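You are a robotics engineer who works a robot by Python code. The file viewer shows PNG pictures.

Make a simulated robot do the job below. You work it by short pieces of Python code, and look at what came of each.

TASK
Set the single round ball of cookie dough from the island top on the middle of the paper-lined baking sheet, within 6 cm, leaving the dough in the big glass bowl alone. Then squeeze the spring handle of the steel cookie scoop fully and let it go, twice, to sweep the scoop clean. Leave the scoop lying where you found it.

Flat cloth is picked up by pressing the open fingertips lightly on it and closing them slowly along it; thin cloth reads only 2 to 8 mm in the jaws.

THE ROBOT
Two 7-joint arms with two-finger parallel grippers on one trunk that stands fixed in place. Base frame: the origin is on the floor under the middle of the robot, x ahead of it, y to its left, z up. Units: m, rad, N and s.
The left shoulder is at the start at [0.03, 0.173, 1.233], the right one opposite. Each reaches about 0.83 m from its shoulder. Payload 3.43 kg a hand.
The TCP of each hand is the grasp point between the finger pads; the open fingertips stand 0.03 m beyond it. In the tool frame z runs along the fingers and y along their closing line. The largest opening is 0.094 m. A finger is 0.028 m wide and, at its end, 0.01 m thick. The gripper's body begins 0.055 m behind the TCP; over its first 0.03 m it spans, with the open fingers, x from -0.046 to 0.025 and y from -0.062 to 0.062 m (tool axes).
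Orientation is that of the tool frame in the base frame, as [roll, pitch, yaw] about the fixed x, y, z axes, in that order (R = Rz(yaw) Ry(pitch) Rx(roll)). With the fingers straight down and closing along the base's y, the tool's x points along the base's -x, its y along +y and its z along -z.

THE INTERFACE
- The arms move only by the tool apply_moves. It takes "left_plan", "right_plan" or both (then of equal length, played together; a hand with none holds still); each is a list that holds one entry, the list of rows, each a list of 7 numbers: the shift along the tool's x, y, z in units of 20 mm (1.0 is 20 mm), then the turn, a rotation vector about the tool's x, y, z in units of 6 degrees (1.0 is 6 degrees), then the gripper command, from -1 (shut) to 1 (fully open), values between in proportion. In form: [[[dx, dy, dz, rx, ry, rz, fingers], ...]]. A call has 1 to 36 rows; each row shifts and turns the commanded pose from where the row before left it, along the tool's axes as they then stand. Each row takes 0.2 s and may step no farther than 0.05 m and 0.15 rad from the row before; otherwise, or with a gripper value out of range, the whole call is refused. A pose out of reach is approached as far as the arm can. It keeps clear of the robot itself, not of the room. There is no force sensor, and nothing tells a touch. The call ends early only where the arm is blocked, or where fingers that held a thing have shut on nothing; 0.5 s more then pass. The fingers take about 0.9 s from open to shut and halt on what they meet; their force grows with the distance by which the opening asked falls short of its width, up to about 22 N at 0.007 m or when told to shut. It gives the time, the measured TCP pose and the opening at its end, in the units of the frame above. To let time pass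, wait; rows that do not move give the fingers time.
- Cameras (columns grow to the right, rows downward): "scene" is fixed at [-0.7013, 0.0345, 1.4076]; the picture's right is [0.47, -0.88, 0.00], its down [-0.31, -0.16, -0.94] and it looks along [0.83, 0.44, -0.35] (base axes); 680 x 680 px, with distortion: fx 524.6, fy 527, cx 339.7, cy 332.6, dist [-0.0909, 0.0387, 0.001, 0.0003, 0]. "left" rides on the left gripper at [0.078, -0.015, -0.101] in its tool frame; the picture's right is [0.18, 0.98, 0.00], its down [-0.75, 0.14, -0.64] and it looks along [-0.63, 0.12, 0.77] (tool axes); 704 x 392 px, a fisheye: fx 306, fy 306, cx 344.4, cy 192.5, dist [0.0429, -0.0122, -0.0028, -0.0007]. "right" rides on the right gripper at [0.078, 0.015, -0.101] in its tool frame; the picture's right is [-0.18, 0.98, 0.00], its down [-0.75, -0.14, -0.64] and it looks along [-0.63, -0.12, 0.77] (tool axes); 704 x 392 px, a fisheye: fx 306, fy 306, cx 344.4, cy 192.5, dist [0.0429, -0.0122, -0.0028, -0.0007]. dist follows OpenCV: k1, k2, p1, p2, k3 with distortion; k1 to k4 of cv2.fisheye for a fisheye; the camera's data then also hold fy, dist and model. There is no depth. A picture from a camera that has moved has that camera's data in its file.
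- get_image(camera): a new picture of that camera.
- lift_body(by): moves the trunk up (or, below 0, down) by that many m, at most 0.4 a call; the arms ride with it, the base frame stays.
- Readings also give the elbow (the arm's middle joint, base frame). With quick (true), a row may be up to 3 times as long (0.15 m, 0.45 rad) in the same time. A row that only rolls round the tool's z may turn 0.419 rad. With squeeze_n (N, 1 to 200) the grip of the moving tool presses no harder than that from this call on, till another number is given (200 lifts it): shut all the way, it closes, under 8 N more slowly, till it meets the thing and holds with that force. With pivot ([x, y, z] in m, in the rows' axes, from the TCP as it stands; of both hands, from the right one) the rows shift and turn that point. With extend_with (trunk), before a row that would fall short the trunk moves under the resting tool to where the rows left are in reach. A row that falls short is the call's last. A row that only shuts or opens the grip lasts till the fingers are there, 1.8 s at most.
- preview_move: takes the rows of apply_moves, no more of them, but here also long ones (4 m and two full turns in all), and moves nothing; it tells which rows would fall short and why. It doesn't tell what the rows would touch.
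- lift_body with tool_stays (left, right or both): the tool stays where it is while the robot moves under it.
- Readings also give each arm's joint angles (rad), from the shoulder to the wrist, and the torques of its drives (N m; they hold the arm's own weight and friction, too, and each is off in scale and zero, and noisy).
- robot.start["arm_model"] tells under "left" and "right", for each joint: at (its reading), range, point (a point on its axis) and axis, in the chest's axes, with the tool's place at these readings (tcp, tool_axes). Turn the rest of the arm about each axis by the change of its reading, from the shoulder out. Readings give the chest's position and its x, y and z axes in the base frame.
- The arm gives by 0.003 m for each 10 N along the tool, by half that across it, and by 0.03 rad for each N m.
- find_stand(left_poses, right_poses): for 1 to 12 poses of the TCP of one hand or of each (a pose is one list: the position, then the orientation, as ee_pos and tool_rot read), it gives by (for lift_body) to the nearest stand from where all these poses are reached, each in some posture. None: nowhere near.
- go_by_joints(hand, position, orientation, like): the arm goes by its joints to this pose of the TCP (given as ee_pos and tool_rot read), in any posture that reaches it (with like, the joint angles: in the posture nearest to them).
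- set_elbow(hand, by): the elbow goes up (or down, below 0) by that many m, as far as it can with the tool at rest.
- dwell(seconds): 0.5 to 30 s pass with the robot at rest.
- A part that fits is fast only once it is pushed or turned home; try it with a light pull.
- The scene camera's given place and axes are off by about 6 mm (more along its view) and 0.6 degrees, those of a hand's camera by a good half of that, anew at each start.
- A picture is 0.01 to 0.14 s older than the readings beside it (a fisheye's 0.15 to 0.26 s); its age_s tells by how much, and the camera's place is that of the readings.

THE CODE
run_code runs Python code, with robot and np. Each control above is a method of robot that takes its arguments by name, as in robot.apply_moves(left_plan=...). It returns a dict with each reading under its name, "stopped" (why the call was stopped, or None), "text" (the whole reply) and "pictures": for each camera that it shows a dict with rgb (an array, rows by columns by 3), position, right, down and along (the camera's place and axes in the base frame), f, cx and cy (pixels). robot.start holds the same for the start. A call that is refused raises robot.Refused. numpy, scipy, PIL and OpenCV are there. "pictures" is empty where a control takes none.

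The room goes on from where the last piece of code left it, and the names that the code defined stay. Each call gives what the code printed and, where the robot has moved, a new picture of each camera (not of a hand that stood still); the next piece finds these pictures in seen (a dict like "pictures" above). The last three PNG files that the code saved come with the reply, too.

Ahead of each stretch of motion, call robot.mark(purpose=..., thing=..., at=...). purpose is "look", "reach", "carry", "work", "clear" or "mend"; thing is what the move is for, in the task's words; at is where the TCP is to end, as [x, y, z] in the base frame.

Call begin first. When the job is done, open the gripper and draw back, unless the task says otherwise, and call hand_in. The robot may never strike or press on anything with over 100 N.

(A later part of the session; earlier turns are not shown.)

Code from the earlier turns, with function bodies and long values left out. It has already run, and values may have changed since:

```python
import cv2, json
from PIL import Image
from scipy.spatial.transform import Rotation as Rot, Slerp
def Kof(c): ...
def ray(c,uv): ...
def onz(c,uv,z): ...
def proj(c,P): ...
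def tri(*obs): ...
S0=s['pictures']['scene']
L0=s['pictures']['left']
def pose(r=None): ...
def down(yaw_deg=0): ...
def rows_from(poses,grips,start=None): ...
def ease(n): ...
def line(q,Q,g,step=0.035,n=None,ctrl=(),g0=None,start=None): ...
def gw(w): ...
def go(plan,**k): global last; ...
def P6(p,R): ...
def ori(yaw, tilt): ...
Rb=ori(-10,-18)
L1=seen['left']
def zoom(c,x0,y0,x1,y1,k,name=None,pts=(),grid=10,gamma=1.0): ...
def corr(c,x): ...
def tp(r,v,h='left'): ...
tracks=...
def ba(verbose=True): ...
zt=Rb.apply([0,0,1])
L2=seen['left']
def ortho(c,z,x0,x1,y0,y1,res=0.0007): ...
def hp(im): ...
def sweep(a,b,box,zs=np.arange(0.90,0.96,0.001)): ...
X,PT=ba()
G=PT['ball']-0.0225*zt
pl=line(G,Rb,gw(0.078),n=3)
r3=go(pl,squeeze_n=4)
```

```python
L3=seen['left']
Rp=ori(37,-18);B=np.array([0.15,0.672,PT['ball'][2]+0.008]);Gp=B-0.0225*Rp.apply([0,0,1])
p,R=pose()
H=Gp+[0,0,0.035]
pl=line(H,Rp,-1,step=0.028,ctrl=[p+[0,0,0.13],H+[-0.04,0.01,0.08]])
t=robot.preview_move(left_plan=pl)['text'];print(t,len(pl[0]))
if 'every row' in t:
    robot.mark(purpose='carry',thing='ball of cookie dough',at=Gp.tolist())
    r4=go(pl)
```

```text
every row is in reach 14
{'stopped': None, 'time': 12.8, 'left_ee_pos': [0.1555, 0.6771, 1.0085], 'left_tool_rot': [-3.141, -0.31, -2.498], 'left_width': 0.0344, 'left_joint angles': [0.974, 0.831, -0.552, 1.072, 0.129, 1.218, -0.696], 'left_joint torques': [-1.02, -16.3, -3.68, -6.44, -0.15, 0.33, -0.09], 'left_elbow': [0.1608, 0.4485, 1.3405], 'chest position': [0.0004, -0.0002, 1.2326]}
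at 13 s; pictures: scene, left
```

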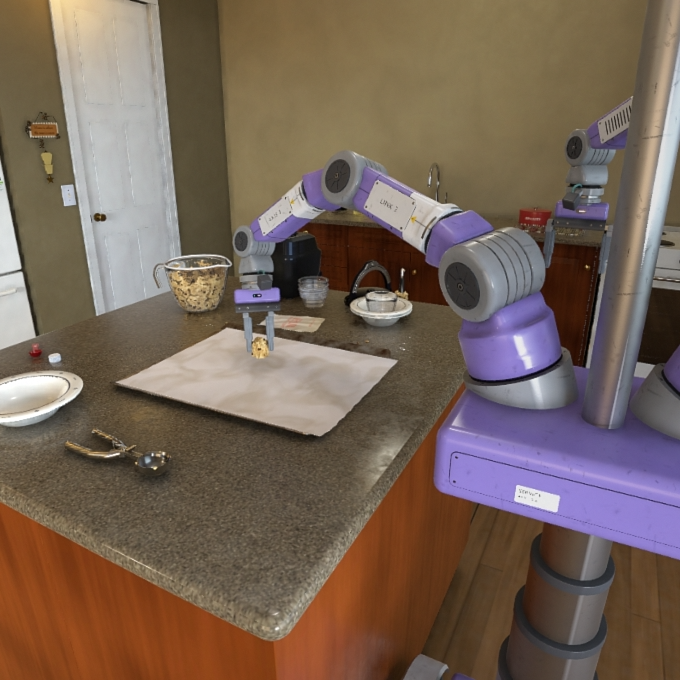

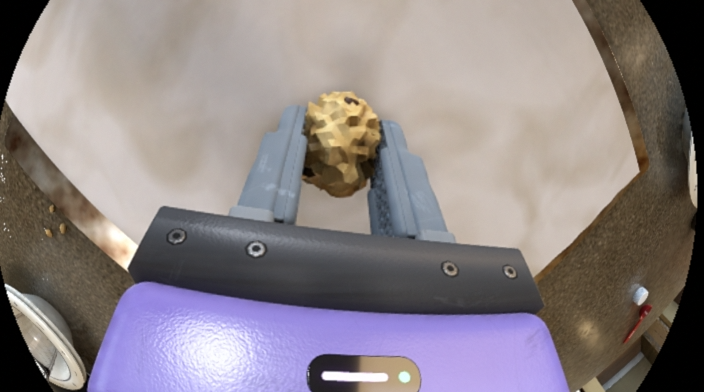

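```python
L4=seen['left'];S4=seen['scene']
print(tri((corr(L4,X),(641,171)),(corr(L0,X),(594,118)),(corr(S0,X),(226.5,327.2))))
print(tri((corr(L4,X),(62,229)),(corr(L0,X),(389.7,97.3))))
def hp2(im):
    g=im.astype(np.float32)[...,2];return cv2.GaussianBlur(g,(0,0),1)-cv2.GaussianBlur(g,(0,0),8)
for z in np.arange(0.918,0.95,0.003):
    box=(0.03,0.115,0.54,0.82)
    A=hp2(ortho(S0,z,*box,res=0.0025));Bb=hp2(ortho(L4,z,*box,res=0.0025))
    box=(0.12,0.26,0.75,0.87)
    A2=hp2(ortho(S0,z,*box,res=0.0025));B2=hp2(ortho(L4,z,*box,res=0.0025))
    print(round(z,3),np.corrcoef(A.ravel(),Bb.ravel())[0,1].round(2),np.corrcoef(A2.ravel(),B2.ravel())[0,1].round(2))
```

```text
(array([0.1732, 0.711 , 1.0803]), [0.0791, 0.12, 0.0756])
(array([0.3932, 0.5523, 0.9295]), [0.0005, 0.0005])
0.918 0.02 -0.05
0.921 0.09 0.02
0.924 0.19 0.11
0.927 0.25 0.23
0.93 0.25 0.36
0.933 0.23 0.42
0.936 0.21 0.37
0.939 0.16 0.27
0.942 0.1 0.17
0.945 0.04 0.05
0.948 0.02 -0.06
at 13 s; pictures: none, as the robot has not moved
```

```python
Gp[2]=r3['left_ee_pos'][2]+0.005
robot.mark(purpose='carry',thing='ball of cookie dough',at=Gp.tolist())
pl=line(Gp,Rp,-1,n=4);pl[0].append([0,0,0,0,0,0,-1]);pl[0].append([0,0,0,0,0,0,1])
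r5=go(pl)
```

```text
{'stopped': None, 'time': 14.9, 'left_ee_pos': [0.1552, 0.6769, 0.9693], 'left_tool_rot': [-3.14, -0.31, -2.498], 'left_width': 0.094, 'left_joint angles': [1.002, 0.908, -0.531, 1.045, 0.145, 1.171, -0.691], 'left_joint torques': [-1.62, -16.48, -3.72, -6.12, -0.12, 0.34, 0.02], 'left_elbow': [0.1629, 0.458, 1.318], 'chest position': [0.0003, -0.0003, 1.2326]}
at 15 s; pictures: scene, left
```

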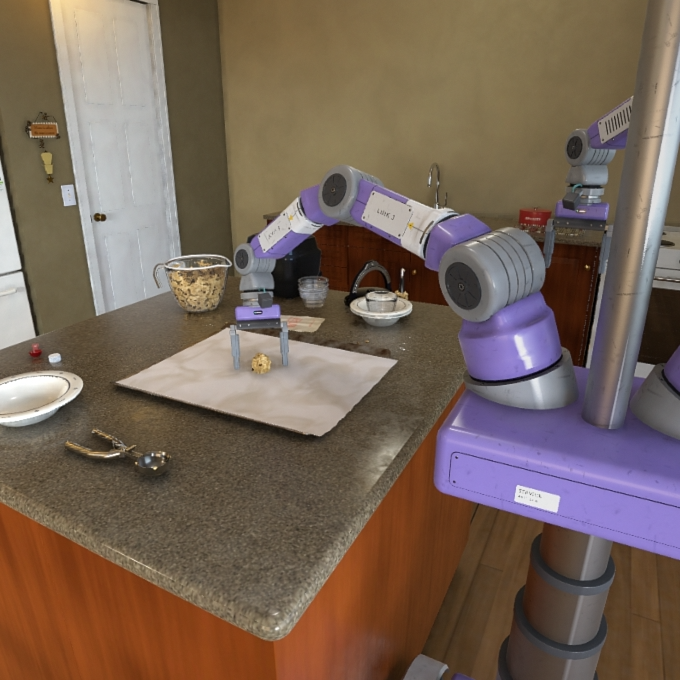

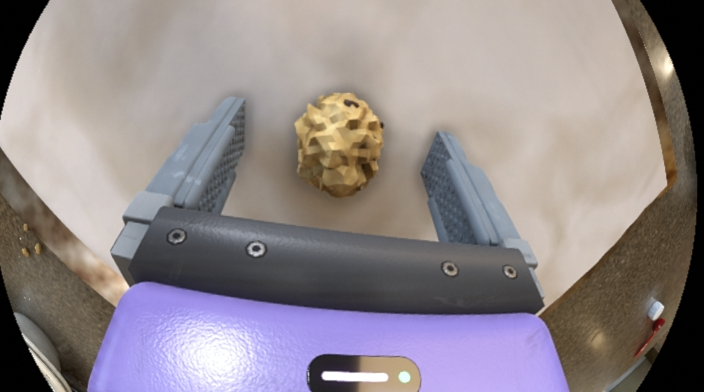

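```python
L5=seen['left'];S5=seen['scene']
print('ball',tri((corr(L5,X),(339,144)),(corr(S5,X),(261,363.5))))
box=(-0.31,-0.16,0.56,0.83)
def ogrid(im,box,res):
    im=im.copy()
    for x in np.arange(np.ceil(box[0]*50)/50,box[1],0.02):
        Y=int((x-box[0])/res);cv2.line(im,(0,Y),(12,Y),(0,255,0),1);cv2.putText(im,'%.2f'%x,(14,Y+4),0,.4,(0,255,0),1)
    for y in np.arange(np.ceil(box[2]*50)/50,box[3],0.02):
        Xx=int((y-box[2])/res);cv2.line(im,(Xx,0),(Xx,12),(0,255,0),1);cv2.putText(im,'%.2f'%y,(Xx-12,24),0,.4,(0,255,0),1)
    return im
Image.fromarray(np.vstack([ogrid(ortho(c,0.939,*box,res=0.00025),box,.00025) for c in (S5,L1)])).save('a.png')
zoom(S5,55,415,185,490,9,'b.png',gamma=.75)
```

```text
ball (array([0.1478, 0.673 , 0.9503]), [0.0008, 0.0008])
at 15 s; pictures: a.png, b.png
```

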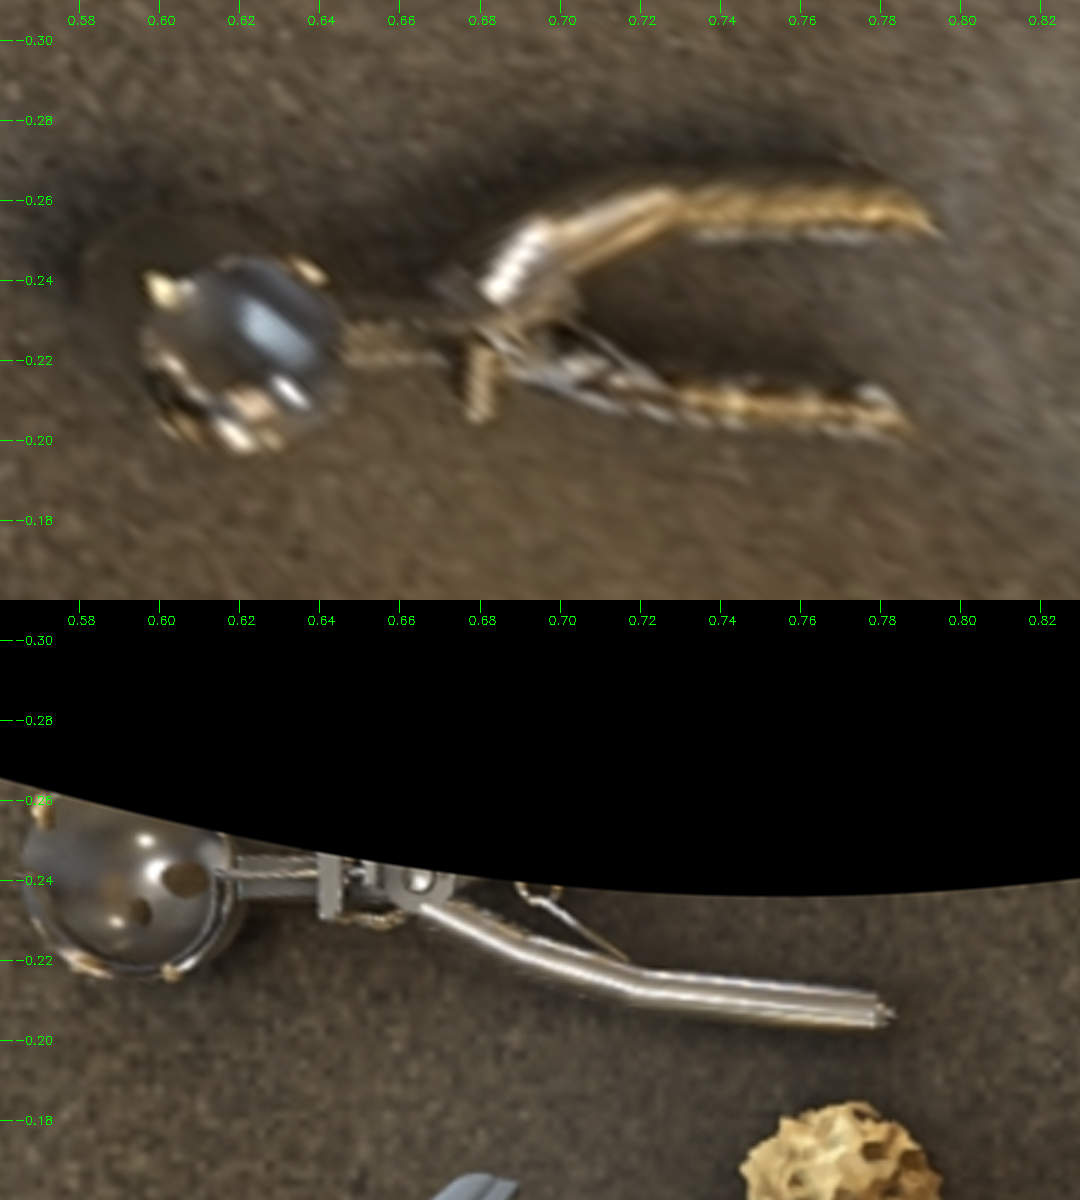

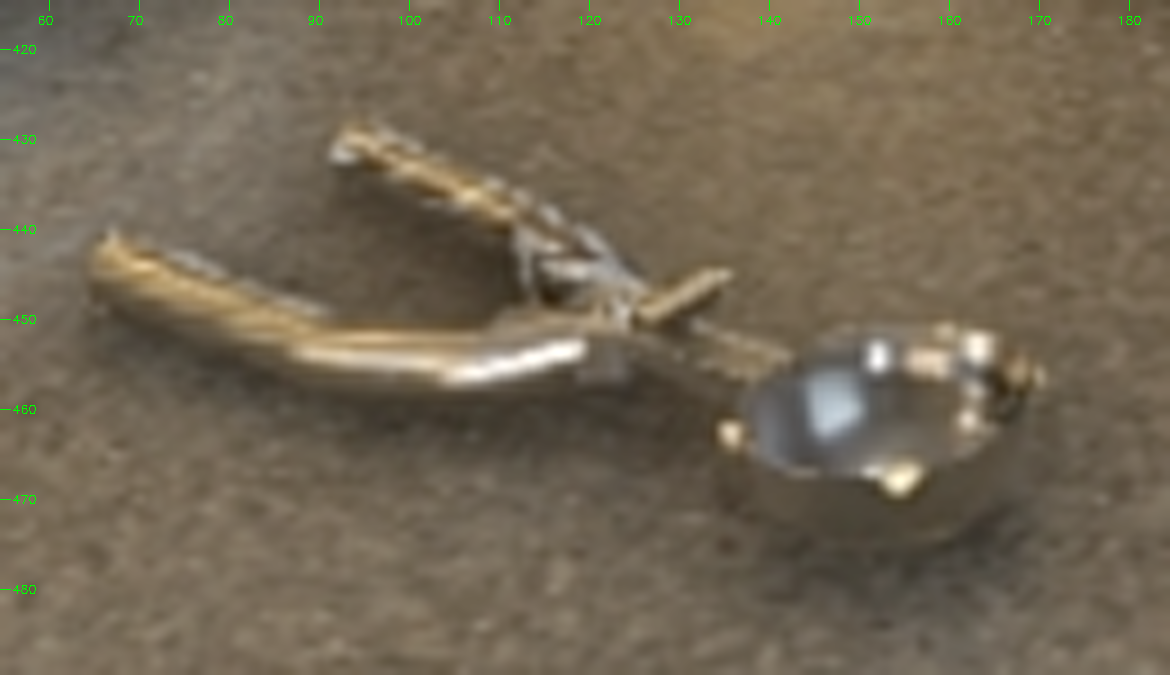

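```python
Rs=ori(90,13);zs=Rs.apply([0,0,1])
tip=np.array([-0.236,0.762,0.9325]);Gs=tip-0.03*zs;Hs=Gs-0.055*zs
p,R=pose()
print(robot.preview_move(left_plan=line(Gs+[0,0.004,0],Rs,1,step=0.033,ctrl=[p+[0.02,0.01,0.18],Hs+[0,-0.03,0.10]]))['text'])
pl=line(Hs,Rs,1,step=0.033,ctrl=[p+[0.02,0.01,0.18],Hs+[0,-0.03,0.10]])
t=robot.preview_move(left_plan=pl)['text'];print(t,len(pl[0]))
q,Q=p.copy(),R
for r in pl[0]:
    q=q+Q.apply(np.array(r[:3])*.02);Q=Q*Rot.from_rotvec(np.radians(6)*np.array(r[3:6]));print(q,end=' ')
if 'every row' in t:
    robot.mark(purpose='reach',thing='spring handle of the steel cookie scoop',at=Gs.tolist())
    r6=go(pl,squeeze_n=200)
```

```text
every row is in reach
every row is in reach 16
[0.1559 0.6778 0.9838] [0.1532 0.6793 1.0047] [0.1428 0.6816 1.0292] [0.1222 0.6847 1.0528] [0.0927 0.6884 1.0717] [0.0571 0.6924 1.0851] [0.0181 0.6967 1.0933] [-0.0225  0.7012  1.097 ] [-0.0633  0.706   1.0967] [-0.1029  0.7109  1.0928] [-0.1401  0.7161  1.0855] [-0.1734  0.7216  1.0751] [-0.2015  0.7273  1.0617] [-0.2221  0.7331  1.0458] [-0.2334  0.7387  1.0289] [-0.236   0.7429  1.0153] {'stopped': None, 'time': 18.6, 'left_ee_pos': [-0.2364, 0.7415, 1.0182], 'left_tool_rot': [3.133, 0.224, -1.57], 'left_width': 0.094, 'left_joint angles': [1.847, 0.88, -0.492, 0.93, 0.787, 0.974, -0.826], 'left_joint torques': [3.0, -18.28, -4.67, -6.05, 0.31, -0.45, -0.06], 'left_elbow': [-0.0589, 0.4726, 1.3121], 'chest position': [0.0005, 0.001, 1.232]}
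at 19 s; pictures: scene, left
```

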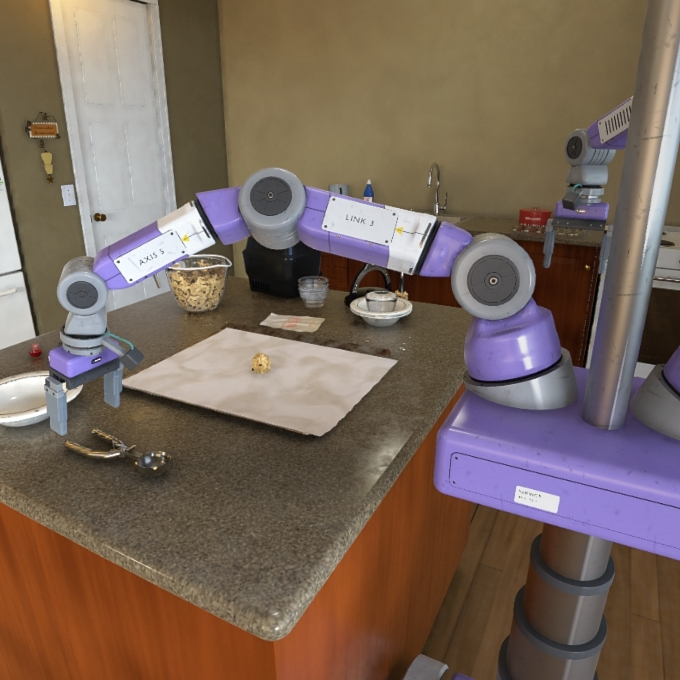

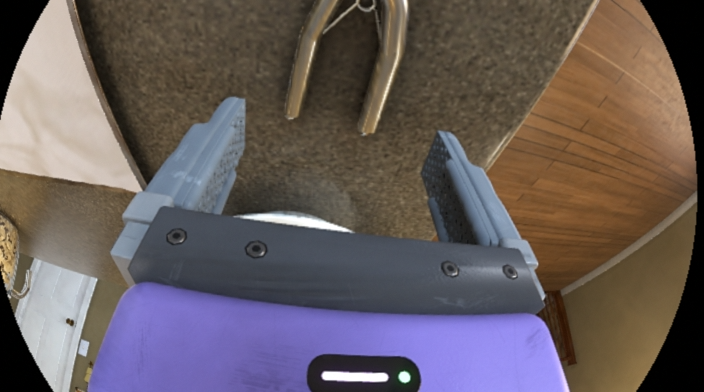

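```python
L6=seen['left'];S6=seen['scene']
tracks['h2']+= [(L6,(290.5,119.5)),(L3,(365,45))]
tracks['spr']=[(L1,(278,22.5)),(L3,(222,22)),(L6,(322,33.5))]
tracks['h1']=[(S0,(65.5,444.5)),(L6,(365,135.5))]
tracks['ball2']=[(L5,(339,144)),(S5,(261,363.5))]
X,PT=ba()
for box in ((-.215,-.15,.795,.83),(-.2,-.15,.71,.74),(-.232,-.18,.79,.84)):
    sweep(L1,L6,box);sweep(L3,L6,box)
box=(-0.31,-0.16,0.66,0.90)
Image.fromarray(np.vstack([ogrid(ortho(c,0.938,*box,res=0.00025),box,.00025) for c in (L6,L2)])).save('a.png')
```

```text
[-0.0013  0.0005 -0.006   0.0048  0.0055  0.0065  0.0042  0.0038  0.0004
 -0.0043  0.0032  0.0024]
known res [ 1.  -0.6  0.8  2.   1.2 -0.7  1.2  1.8 -0.5 -0.6  0.1  1.8 -0.7  0.3
 -0.1  2.7  0.4 -0.2  0.3 -0.3 -0.3 -0.6 -0.8 -0.7 -0.   0.8  0.2  0.6
  0.   0.3  0.4 -0.3 -0.   0.2  0.7  0.1]
ball [-0.1602  0.7702  0.944 ] [[-0.9, 0.2], [0.9, 0.5], [-0.8, -0.2]]
h2 [-0.2071  0.7842  0.9361] [[-0.1, 0.0], [2.5, 1.2], [-1.3, -0.1], [-1.4, -0.5], [0.2, -2.0]]
bowl [-0.238   0.602   0.9536] [[-0.3, 0.1], [-0.1, 0.1]]
cap [-0.0351  1.1311  0.9437] [[1.1, 0.5], [0.4, 0.3], [0.3, -0.4]]
c3 [-0.043   0.4166  0.9429] [[-0.1, -0.1], [-0.8, 0.3], [0.8, -0.3]]
c2 [0.3367 0.4247 0.9346] [[0.7, -0.1], [0.3, -0.1]]
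c1 [0.325  0.9106 0.9386] [[0.4, 0.4], [0.4, 0.1]]
b1 [0.41   0.6879 0.9354] [[-0.3, -0.1], [-0.2, -0.0]]
b2 [0.372  0.8441 0.9447] [[-0.7, -0.5], [-0.5, -0.1]]
spr [-0.2207  0.7161  0.9388] [[-0.6, 0.5], [0.4, -1.6], [-1.0, -0.3]]
h1 [-0.2616  0.7861  0.9391] [[-0.4, -0.3], [-0.0, -0.2]]
ball2 [0.1471 0.673  0.9505] [[-0.1, -0.0], [-0.5, -0.0]]
(-0.215, -0.15, 0.795, 0.83) z 0.929 0.45 free 0.934 0.5 [2, 6]
(-0.215, -0.15, 0.795, 0.83) z 0.909 0.06 free 0.905 0.32 [4, 2]
(-0.2, -0.15, 0.71, 0.74) z 0.927 0.97 free 0.926 0.97 [0, -1]
(-0.2, -0.15, 0.71, 0.74) z 0.927 0.15 free 0.922 0.38 [1, -6]
(-0.232, -0.18, 0.79, 0.84) z 0.929 0.93 free 0.93 0.96 [1, 1]
(-0.232, -0.18, 0.79, 0.84) z 0.928 0.57 free 0.928 0.95 [2, 0]
at 19 s; pictures: a.png
```

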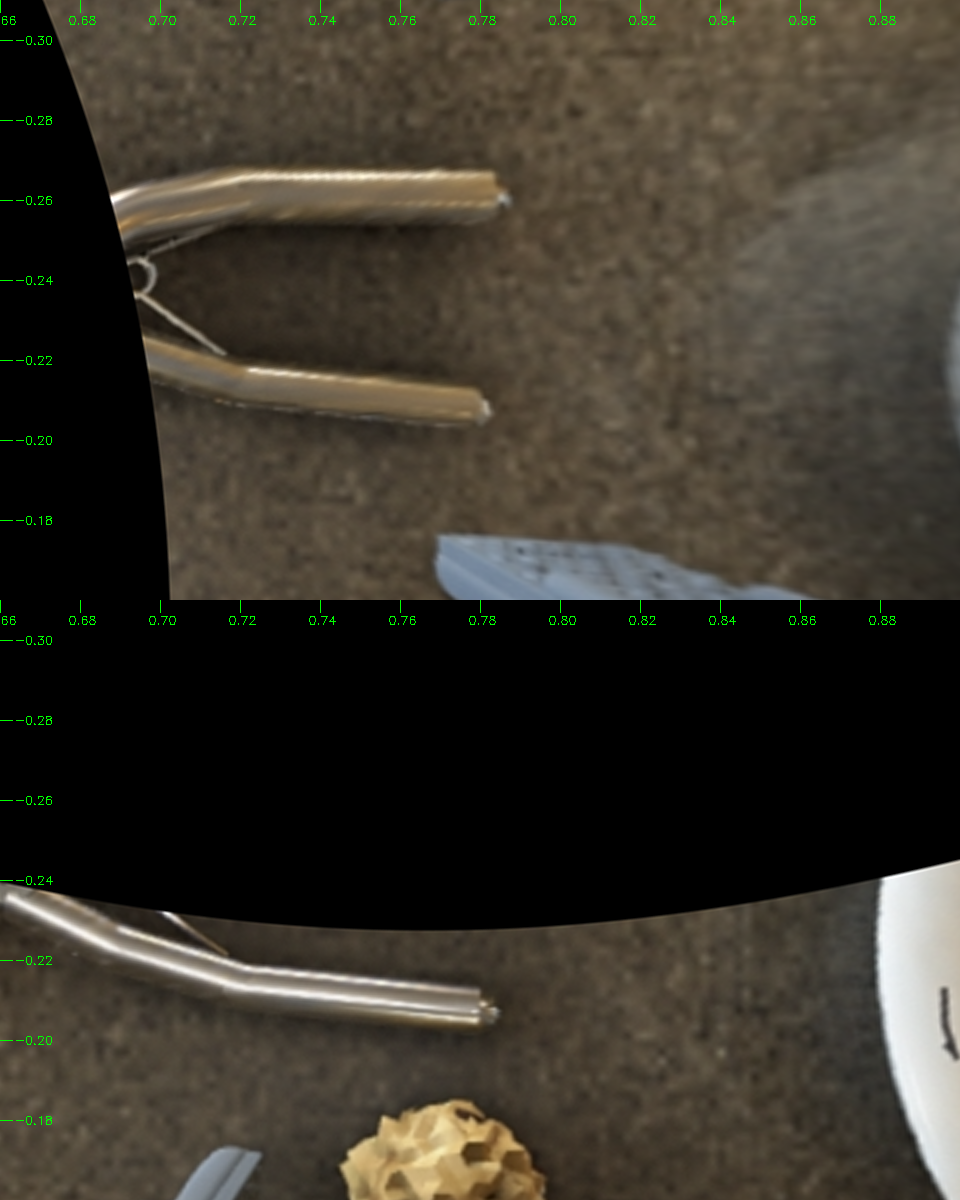

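```python
Rs=ori(88,12);zs=Rs.apply([0,0,1])
tip=np.array([-0.236,0.764,0.9340]);Gs=tip-0.03*zs
pl=line(Gs,Rs,gw(0.082),n=5,g0=1)
t=robot.preview_move(left_plan=pl)['text'];print(t,Gs)
if 'every row' in t:
    robot.mark(purpose='reach',thing='spring handle of the steel cookie scoop',at=Gs.tolist())
    r7=go(pl)
    for sy in (-1,1): print(tp(r7,[.014,sy*.041,.03]),tp(r7,[-.014,sy*.041,.03]))
    S7=robot.get_image(camera='scene')['pictures']['scene'];zoom(S7,45,400,185,490,8,'b.png',gamma=.75)
```

```text
every row is in reach [-0.2362  0.7578  0.9633]
{'stopped': None, 'time': 19.9, 'left_ee_pos': [-0.2366, 0.7573, 0.963], 'left_tool_rot': [-3.135, 0.208, -1.6], 'left_width': 0.0831, 'left_joint angles': [1.888, 1.075, -0.468, 0.679, 0.787, 1.016, -0.77], 'left_joint torques': [3.37, -18.5, -3.87, -5.73, 0.15, -0.4, -0.03], 'left_elbow': [-0.0807, 0.4748, 1.256], 'chest position': [0.0005, 0.001, 1.232]}
[-0.1956  0.7485  0.931 ] [-0.1948  0.7759  0.9368]
[-0.2776  0.751   0.9305] [-0.2768  0.7784  0.9363]
at 20 s; pictures: scene, left, b.png
```

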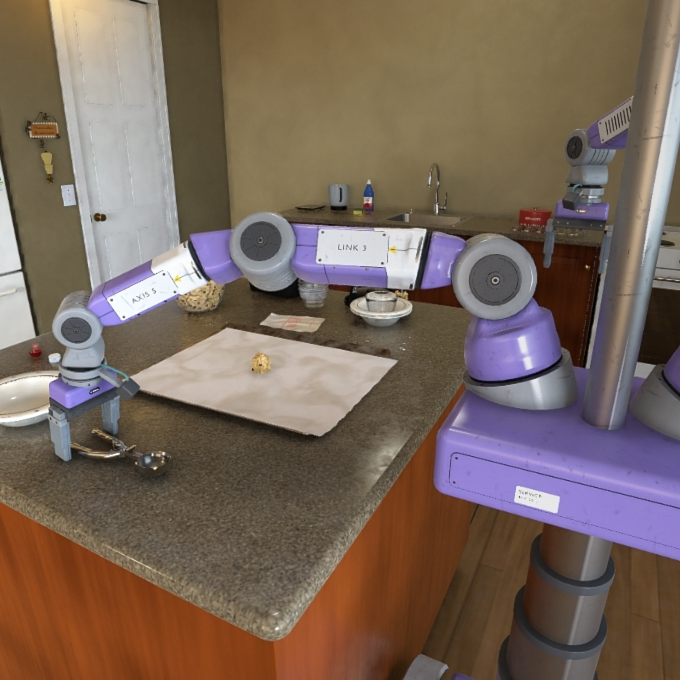

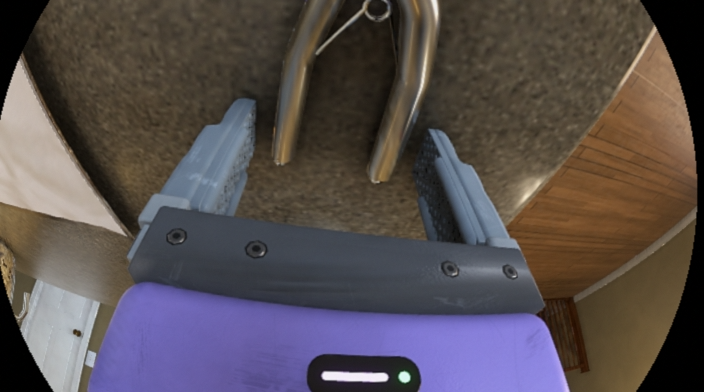

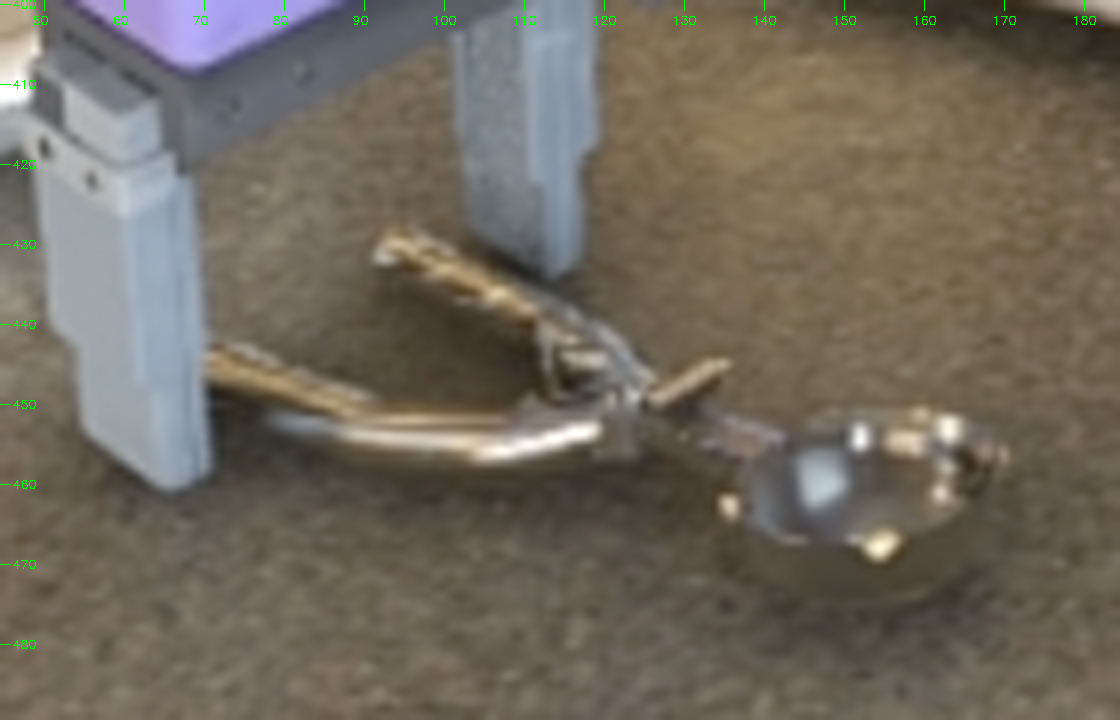

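```python
L7=seen['left']
robot.mark(purpose='work',thing='spring handle of the steel cookie scoop',at=Gs.tolist())
r8=go([[[0,0,0,0,0,0,-1],[0,0,0,0,0,0,-1]]],squeeze_n=200)
S8=robot.get_image(camera='scene')['pictures']['scene'];zoom(S8,45,400,185,490,8,'b.png',gamma=.75);
```

```text
{'stopped': None, 'time': 21.3, 'left_ee_pos': [-0.2363, 0.7572, 0.9635], 'left_tool_rot': [-3.135, 0.208, -1.606], 'left_width': 0.0392, 'left_joint angles': [1.888, 1.073, -0.466, 0.681, 0.787, 1.016, -0.775], 'left_joint torques': [3.9, -18.38, -4.31, -5.96, 0.2, -0.4, 0.01], 'left_elbow': [-0.0807, 0.4748, 1.256], 'chest position': [0.0005, 0.001, 1.232]}
at 21 s; pictures: scene, left, b.png
```

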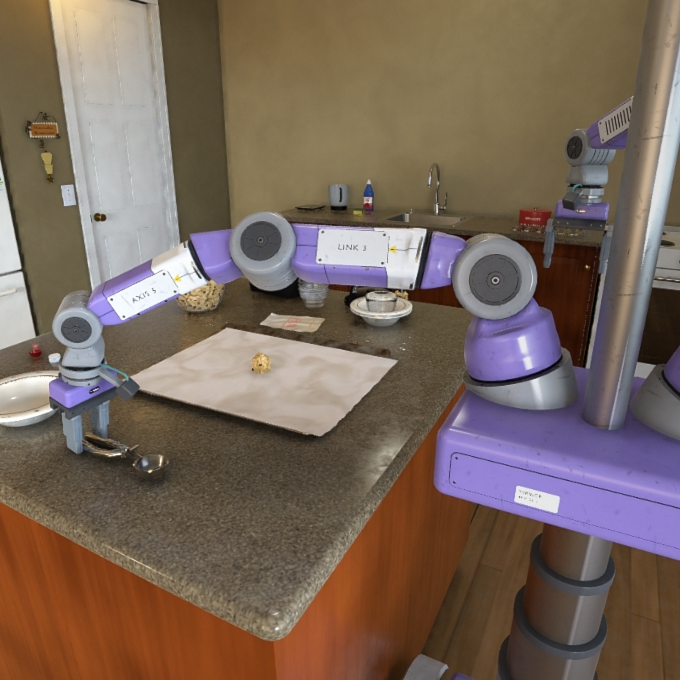

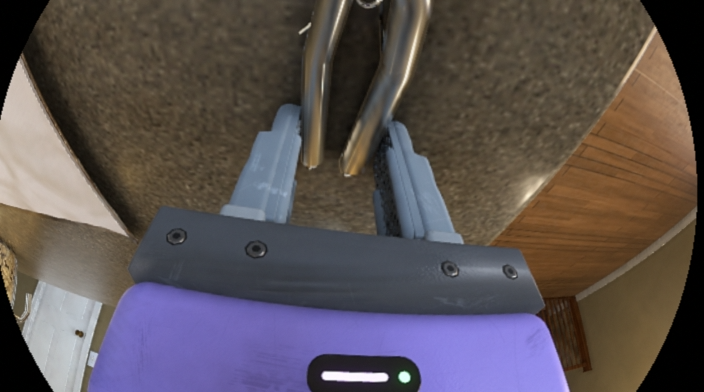

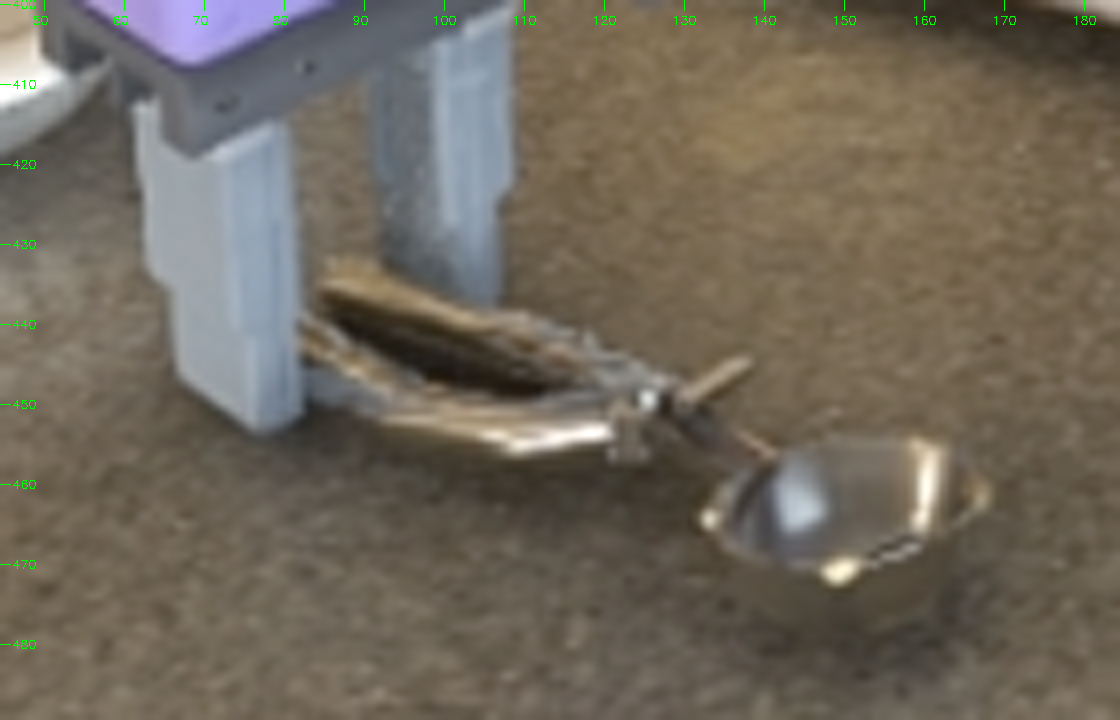

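```python
L8=seen['left']
def avg(cam,n=8):
    ps=[robot.get_image(camera=cam)['pictures'][cam] for _ in range(n)]
    d=dict(ps[-1]);d['rgb']=np.mean([p['rgb'] for p in ps],0).astype(np.uint8);return d
A8=avg('scene')
r9=go([[[0,0,0,0,0,0,-1]]],squeeze_n=16)
L9=robot.get_image(camera='left')['pictures']['left']
Image.fromarray(np.hstack([zoom(S7,125,438,175,486,12,gamma=.65),zoom(A8,125,438,175,486,12,gamma=.65)])).save('b.png')
box=(-0.29,-0.18,0.68,0.80)
Image.fromarray(np.hstack([ogrid(ortho(c,0.939,*box,res=0.00028),box,.00028) for c in (L7,L8,L9)])).save('a.png')
```

```text
{'stopped': None, 'time': 21.9, 'left_ee_pos': [-0.2363, 0.7572, 0.9635], 'left_tool_rot': [-3.135, 0.208, -1.606], 'left_width': 0.0391, 'left_joint angles': [1.888, 1.073, -0.466, 0.681, 0.787, 1.016, -0.775], 'left_joint torques': [4.58, -18.43, -4.17, -6.25, 0.18, -0.29, -0.04], 'left_elbow': [-0.0765, 0.4745, 1.2555], 'chest position': [0.0005, 0.001, 1.232]}
at 22 s; pictures: scene, b.png, a.png
```

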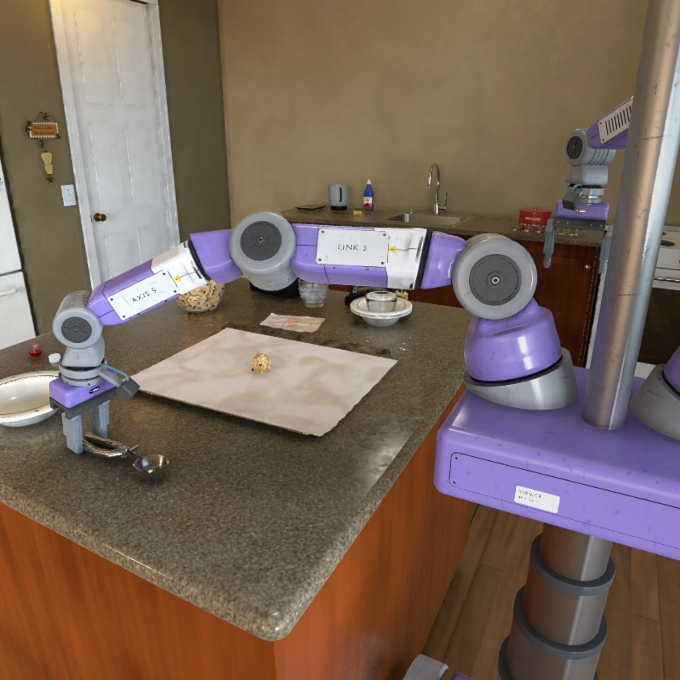

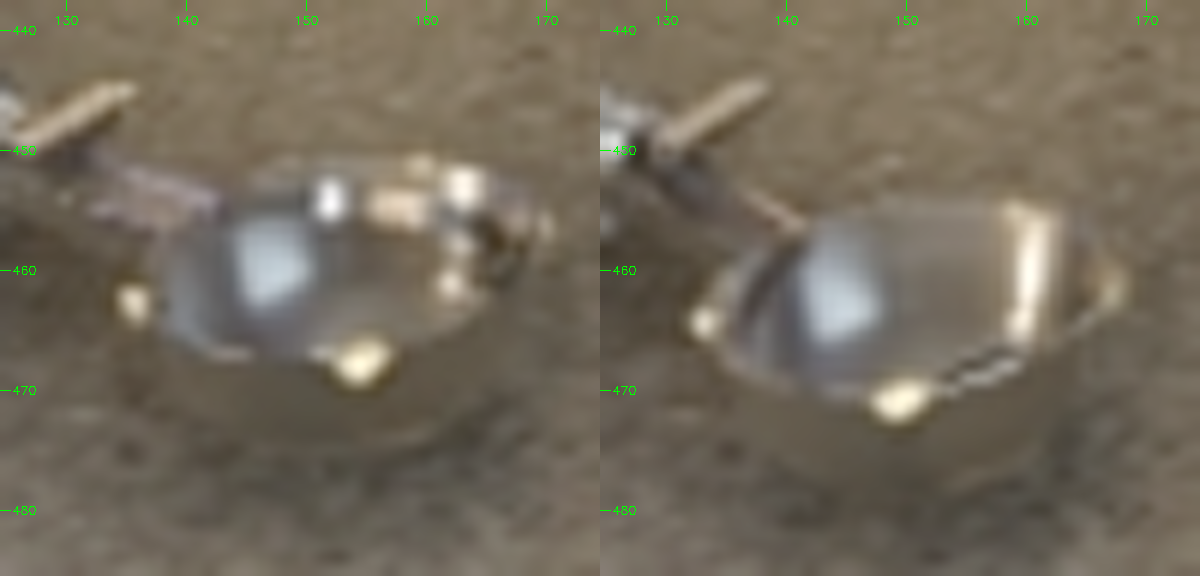

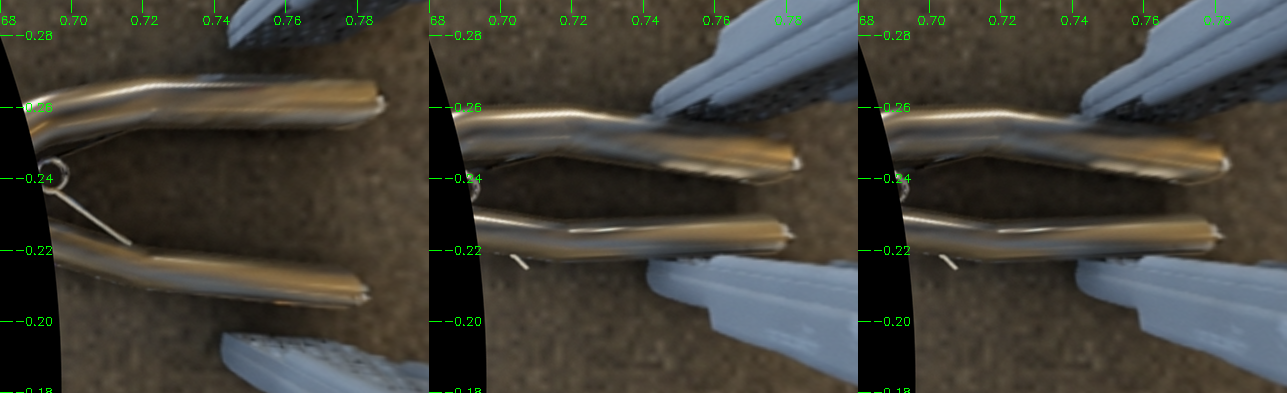

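```python
A9=avg('scene',12);C=corr(A9,X)
a=onz(C,(141.3,457.6),0.9515);b=onz(C,(159.8,466.3),0.9555);cen=(a+b)/2;rad=np.linalg.norm(b-a)/2;ax=(b-a)/2/rad
print(a,b,rad)
e1=np.cross([0,0,1],ax);e1/=np.linalg.norm(e1);e1*=np.sign(e1[0]);e2=np.cross(ax,e1);e2*=-np.sign(e2[2])
k=20;x0,y0=129,449
im=zoom(A9,x0,y0,172,478,k,gamma=.7,grid=5)
sh=cv2.addWeighted(im,1.9,cv2.GaussianBlur(im,(0,0),22),-0.9,0);im2=sh.copy()
for ang,col in ((0,(0,255,0)),(90,(255,0,0)),(120,(255,255,0)),(150,(0,255,255)),(180,(0,255,0))):
    t=np.linspace(0,np.pi,40);d=np.cos(np.radians(ang))*e1+np.sin(np.radians(ang))*e2
    u=proj(C,cen+rad*(np.cos(t)[:,None]*ax+np.sin(t)[:,None]*d))
    cv2.polylines(im2,[((u-[x0,y0]+.5)*k).astype(np.int32)],False,col,1)
Image.fromarray(np.vstack([sh,im2])).save('b.png')
Image.fromarray(np.hstack([zoom(L1,100,0,225,60,6,gamma=.7),zoom(L2,35,0,110,60,6,gamma=.7)])).save('a.png')
```

```text
[-0.2404  0.6247  0.9515] [-0.2477  0.5769  0.9555] 0.024251889088040345
at 22 s; pictures: b.png, a.png
```

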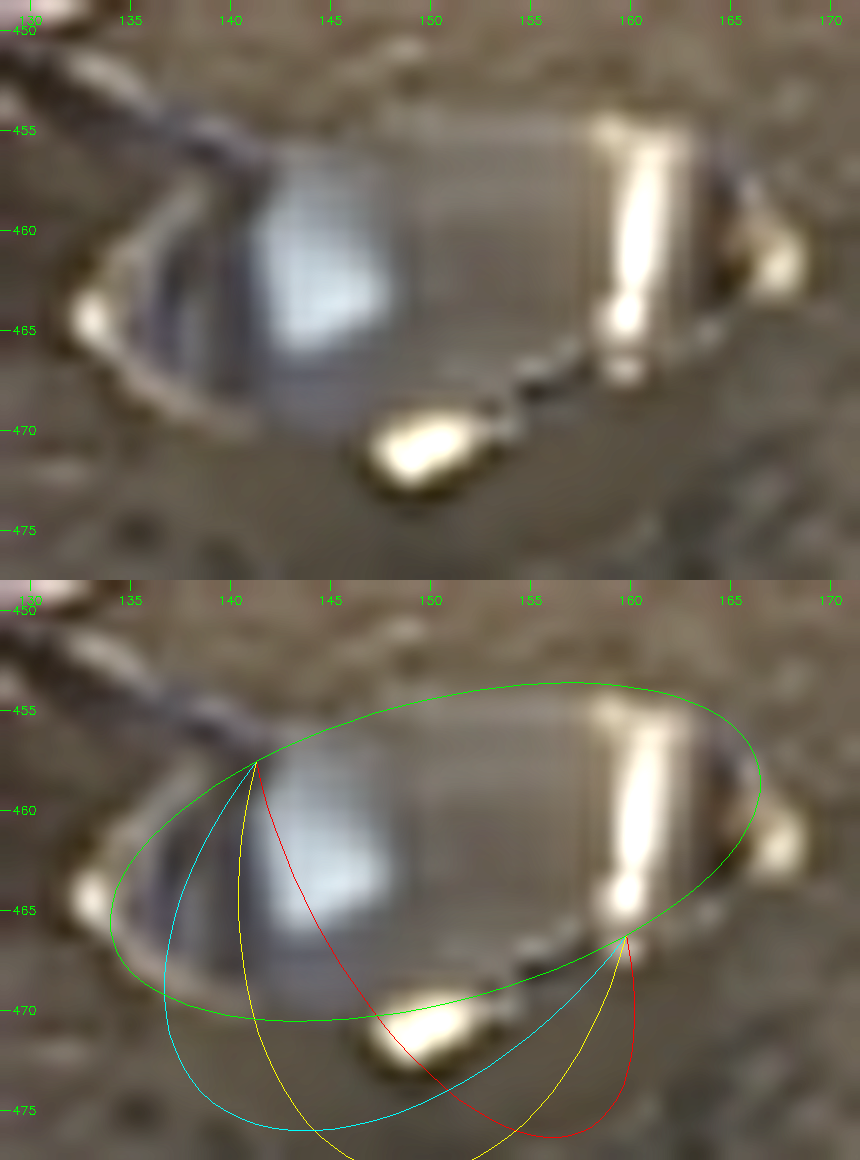

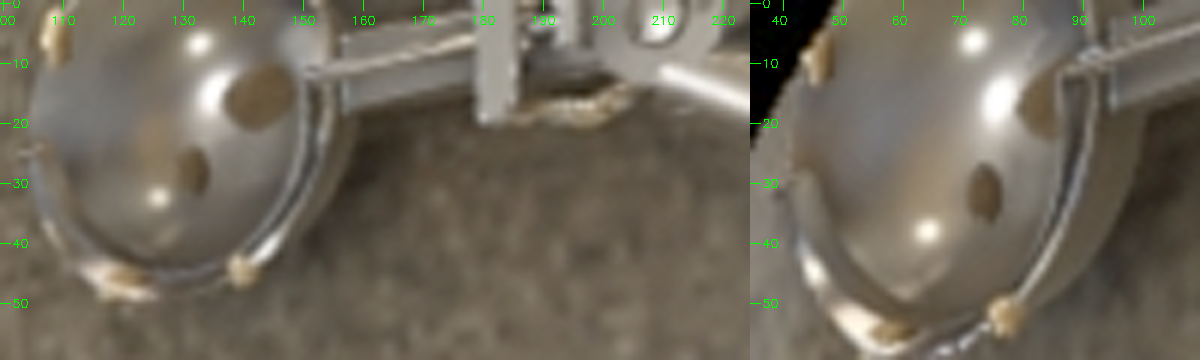

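```python
robot.mark(purpose='work',thing='spring handle of the steel cookie scoop',at=Gs.tolist())
r10=go([[[0,0,0,0,0,0,-1]]],squeeze_n=9)
r11=go([[[0,0,0,0,0,0,gw(0.078)]]])
S11=robot.get_image(camera='scene')['pictures']['scene'];zoom(S11,45,400,185,490,8,'b.png',gamma=.75);
```

```text
{'stopped': None, 'time': 22.2, 'left_ee_pos': [-0.2363, 0.7572, 0.9635], 'left_tool_rot': [-3.135, 0.208, -1.606], 'left_width': 0.0396, 'left_joint angles': [1.888, 1.073, -0.466, 0.681, 0.787, 1.016, -0.775], 'left_joint torques': [4.08, -18.01, -4.12, -6.35, 0.18, -0.27, -0.02], 'left_elbow': [-0.0765, 0.4745, 1.2555], 'chest position': [0.0005, 0.001, 1.232]}
{'stopped': None, 'time': 22.8, 'left_ee_pos': [-0.2363, 0.7571, 0.9635], 'left_tool_rot': [-3.135, 0.208, -1.606], 'left_width': 0.0774, 'left_joint angles': [1.888, 1.073, -0.466, 0.681, 0.787, 1.016, -0.775], 'left_joint torques': [3.92, -18.42, -4.36, -6.46, 0.16, -0.32, -0.02], 'left_elbow': [-0.0814, 0.4804, 1.2569], 'chest position': [0.0005, 0.001, 1.232]}
at 23 s; pictures: scene, left, b.png
```

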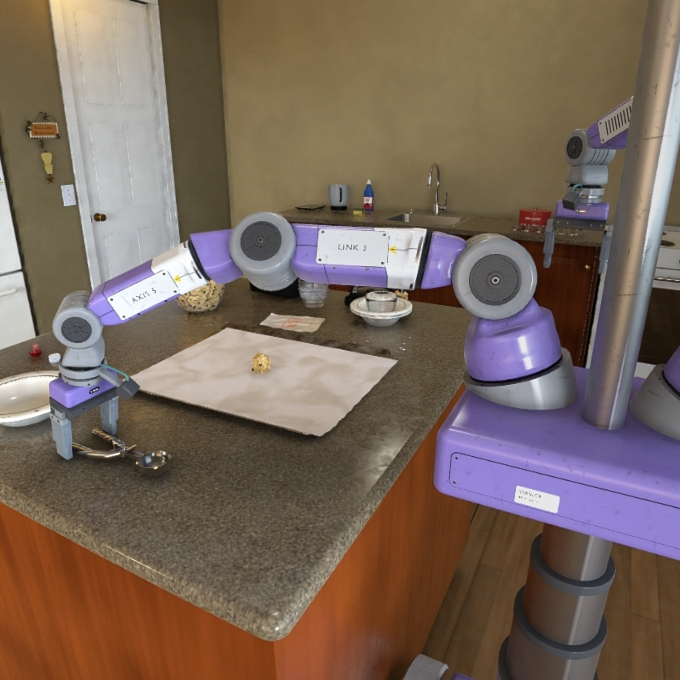

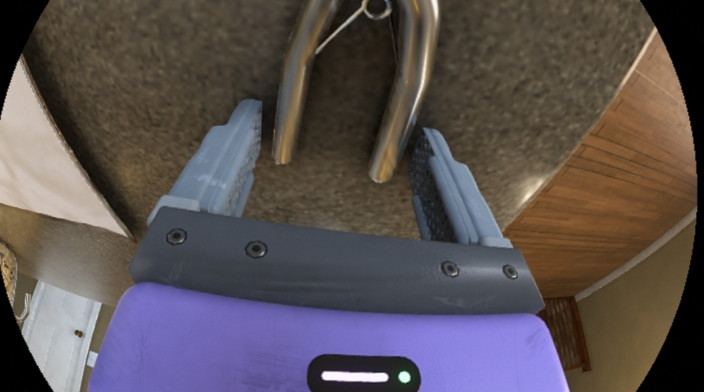

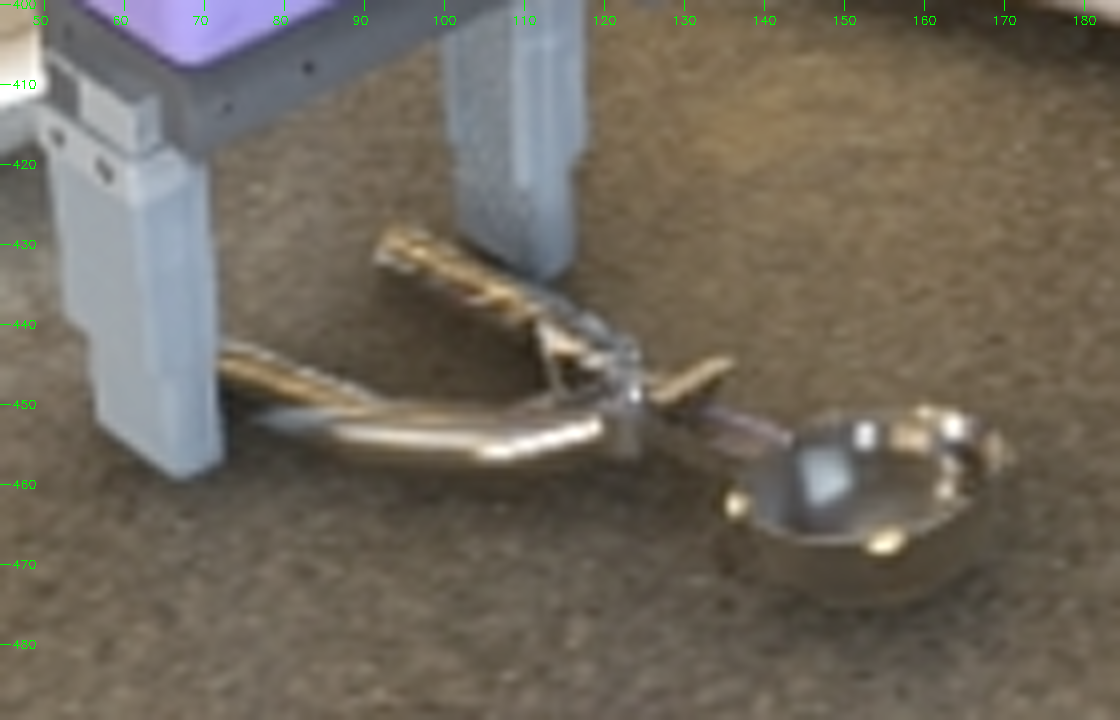

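```python
robot.mark(purpose='work',thing='spring handle of the steel cookie scoop',at=Gs.tolist())
r12=go([[[0,0,0,0,0,0,-1],[0,0,0,0,0,0,-1]]],squeeze_n=200)
S12=robot.get_image(camera='scene')['pictures']['scene'];zoom(S12,45,400,185,490,8,'b.png',gamma=.75);
```

```text
{'stopped': None, 'time': 24.4, 'left_ee_pos': [-0.2348, 0.758, 0.964], 'left_tool_rot': [-3.137, 0.209, -1.604], 'left_width': 0.0392, 'left_joint angles': [1.887, 1.072, -0.468, 0.682, 0.785, 1.012, -0.773], 'left_joint torques': [3.9, -17.29, -4.05, -4.69, 0.12, -0.12, 0.01], 'left_elbow': [-0.0761, 0.4749, 1.2556], 'chest position': [0.0006, 0.0008, 1.232]}
at 24 s; pictures: scene, left, b.png
```

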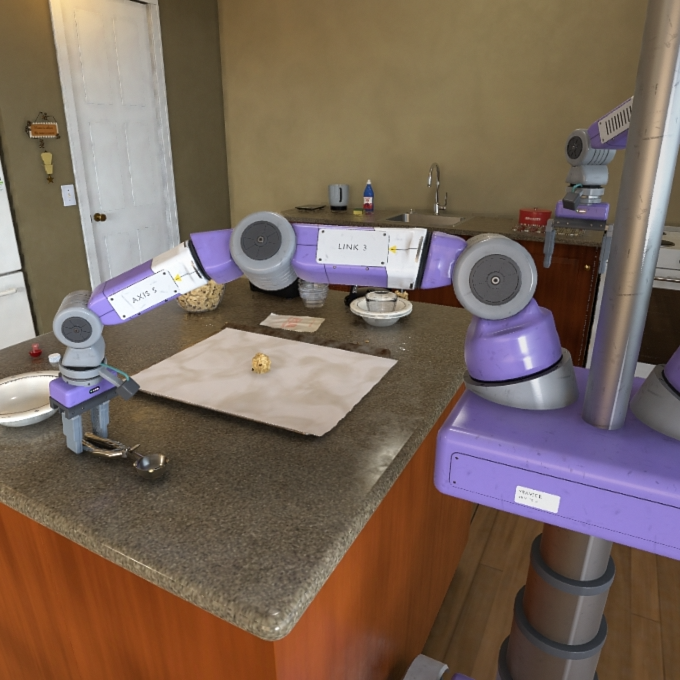

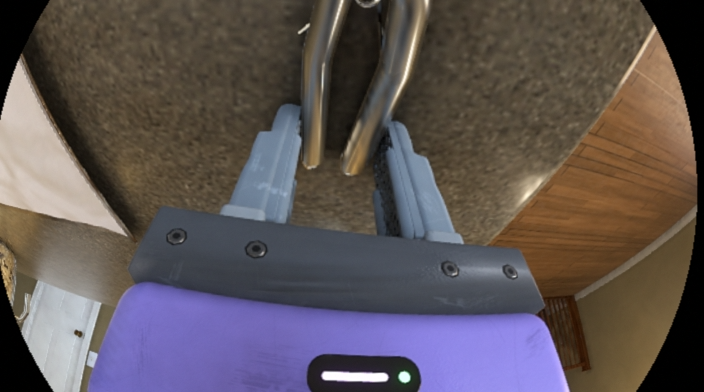

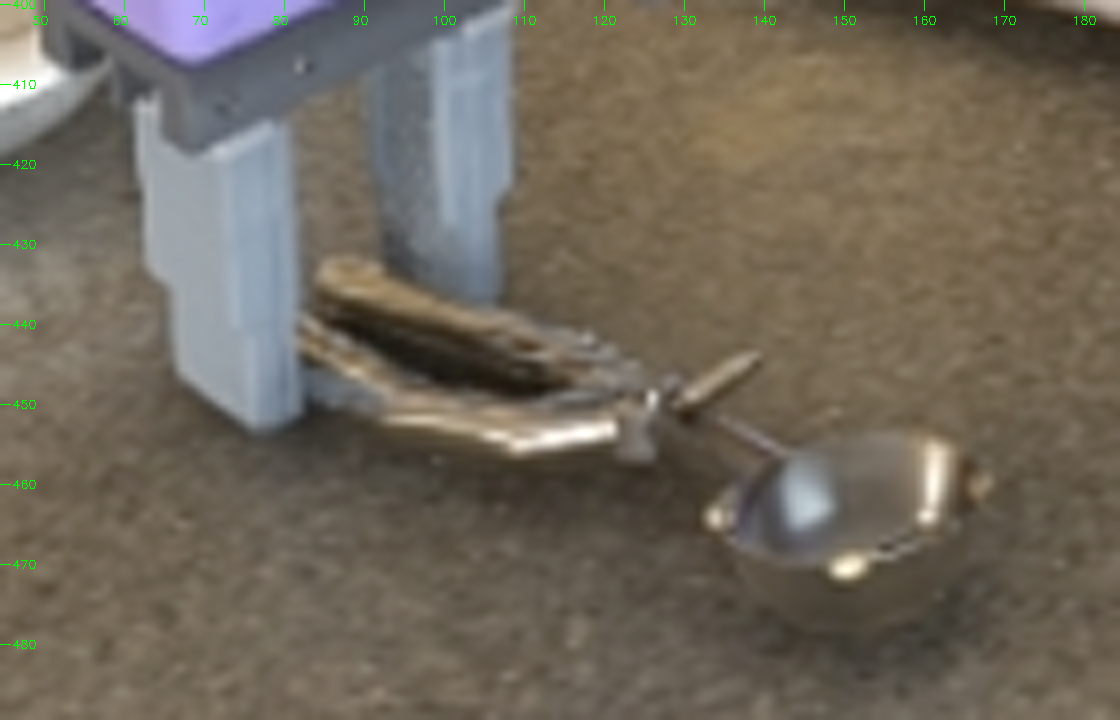

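```python
p,R=pose();E=np.array([-0.21,0.68,1.12])
pl=line(E,R,1,step=0.028,ctrl=[p-0.09*zs]);pl[0].insert(0,[0,0,0,0,0,0,1])
t=robot.preview_move(left_plan=pl)['text'];print(t)
if 'every row' in t:
    robot.mark(purpose='clear',thing='steel cookie scoop',at=E.tolist())
    r13=go(pl)
    Sf=robot.get_image(camera='scene')['pictures']['scene']
    Image.fromarray(np.vstack([zoom(c,40,310,410,490,3,grid=50) for c in (S0,Sf)])).save('b.png')
    c4=onz(corr(S0,X),(116,382.5),PT['c3'][2]);print('paper middle',np.mean([PT['c1'],PT['c2'],PT['c3'],c4],0),'ball',PT['ball2'],proj(corr(Sf,X),PT['ball2']))
```

```text
every row is in reach
{'stopped': None, 'time': 27.1, 'left_ee_pos': [-0.2111, 0.6805, 1.1201], 'left_tool_rot': [-3.139, 0.209, -1.604], 'left_width': 0.094, 'left_joint angles': [1.742, 0.506, -0.562, 1.34, 0.714, 0.988, -0.942], 'left_joint torques': [3.64, -14.37, -5.68, -6.7, 0.1, -0.2, 0.08], 'left_elbow': [-0.0209, 0.429, 1.4244], 'chest position': [0.0005, 0.001, 1.2325]}
paper middle [0.1401 0.662  0.9398] ball [0.1471 0.673  0.9505] [[260.5045 363.4825]]
at 27 s; pictures: scene, left, b.png
```

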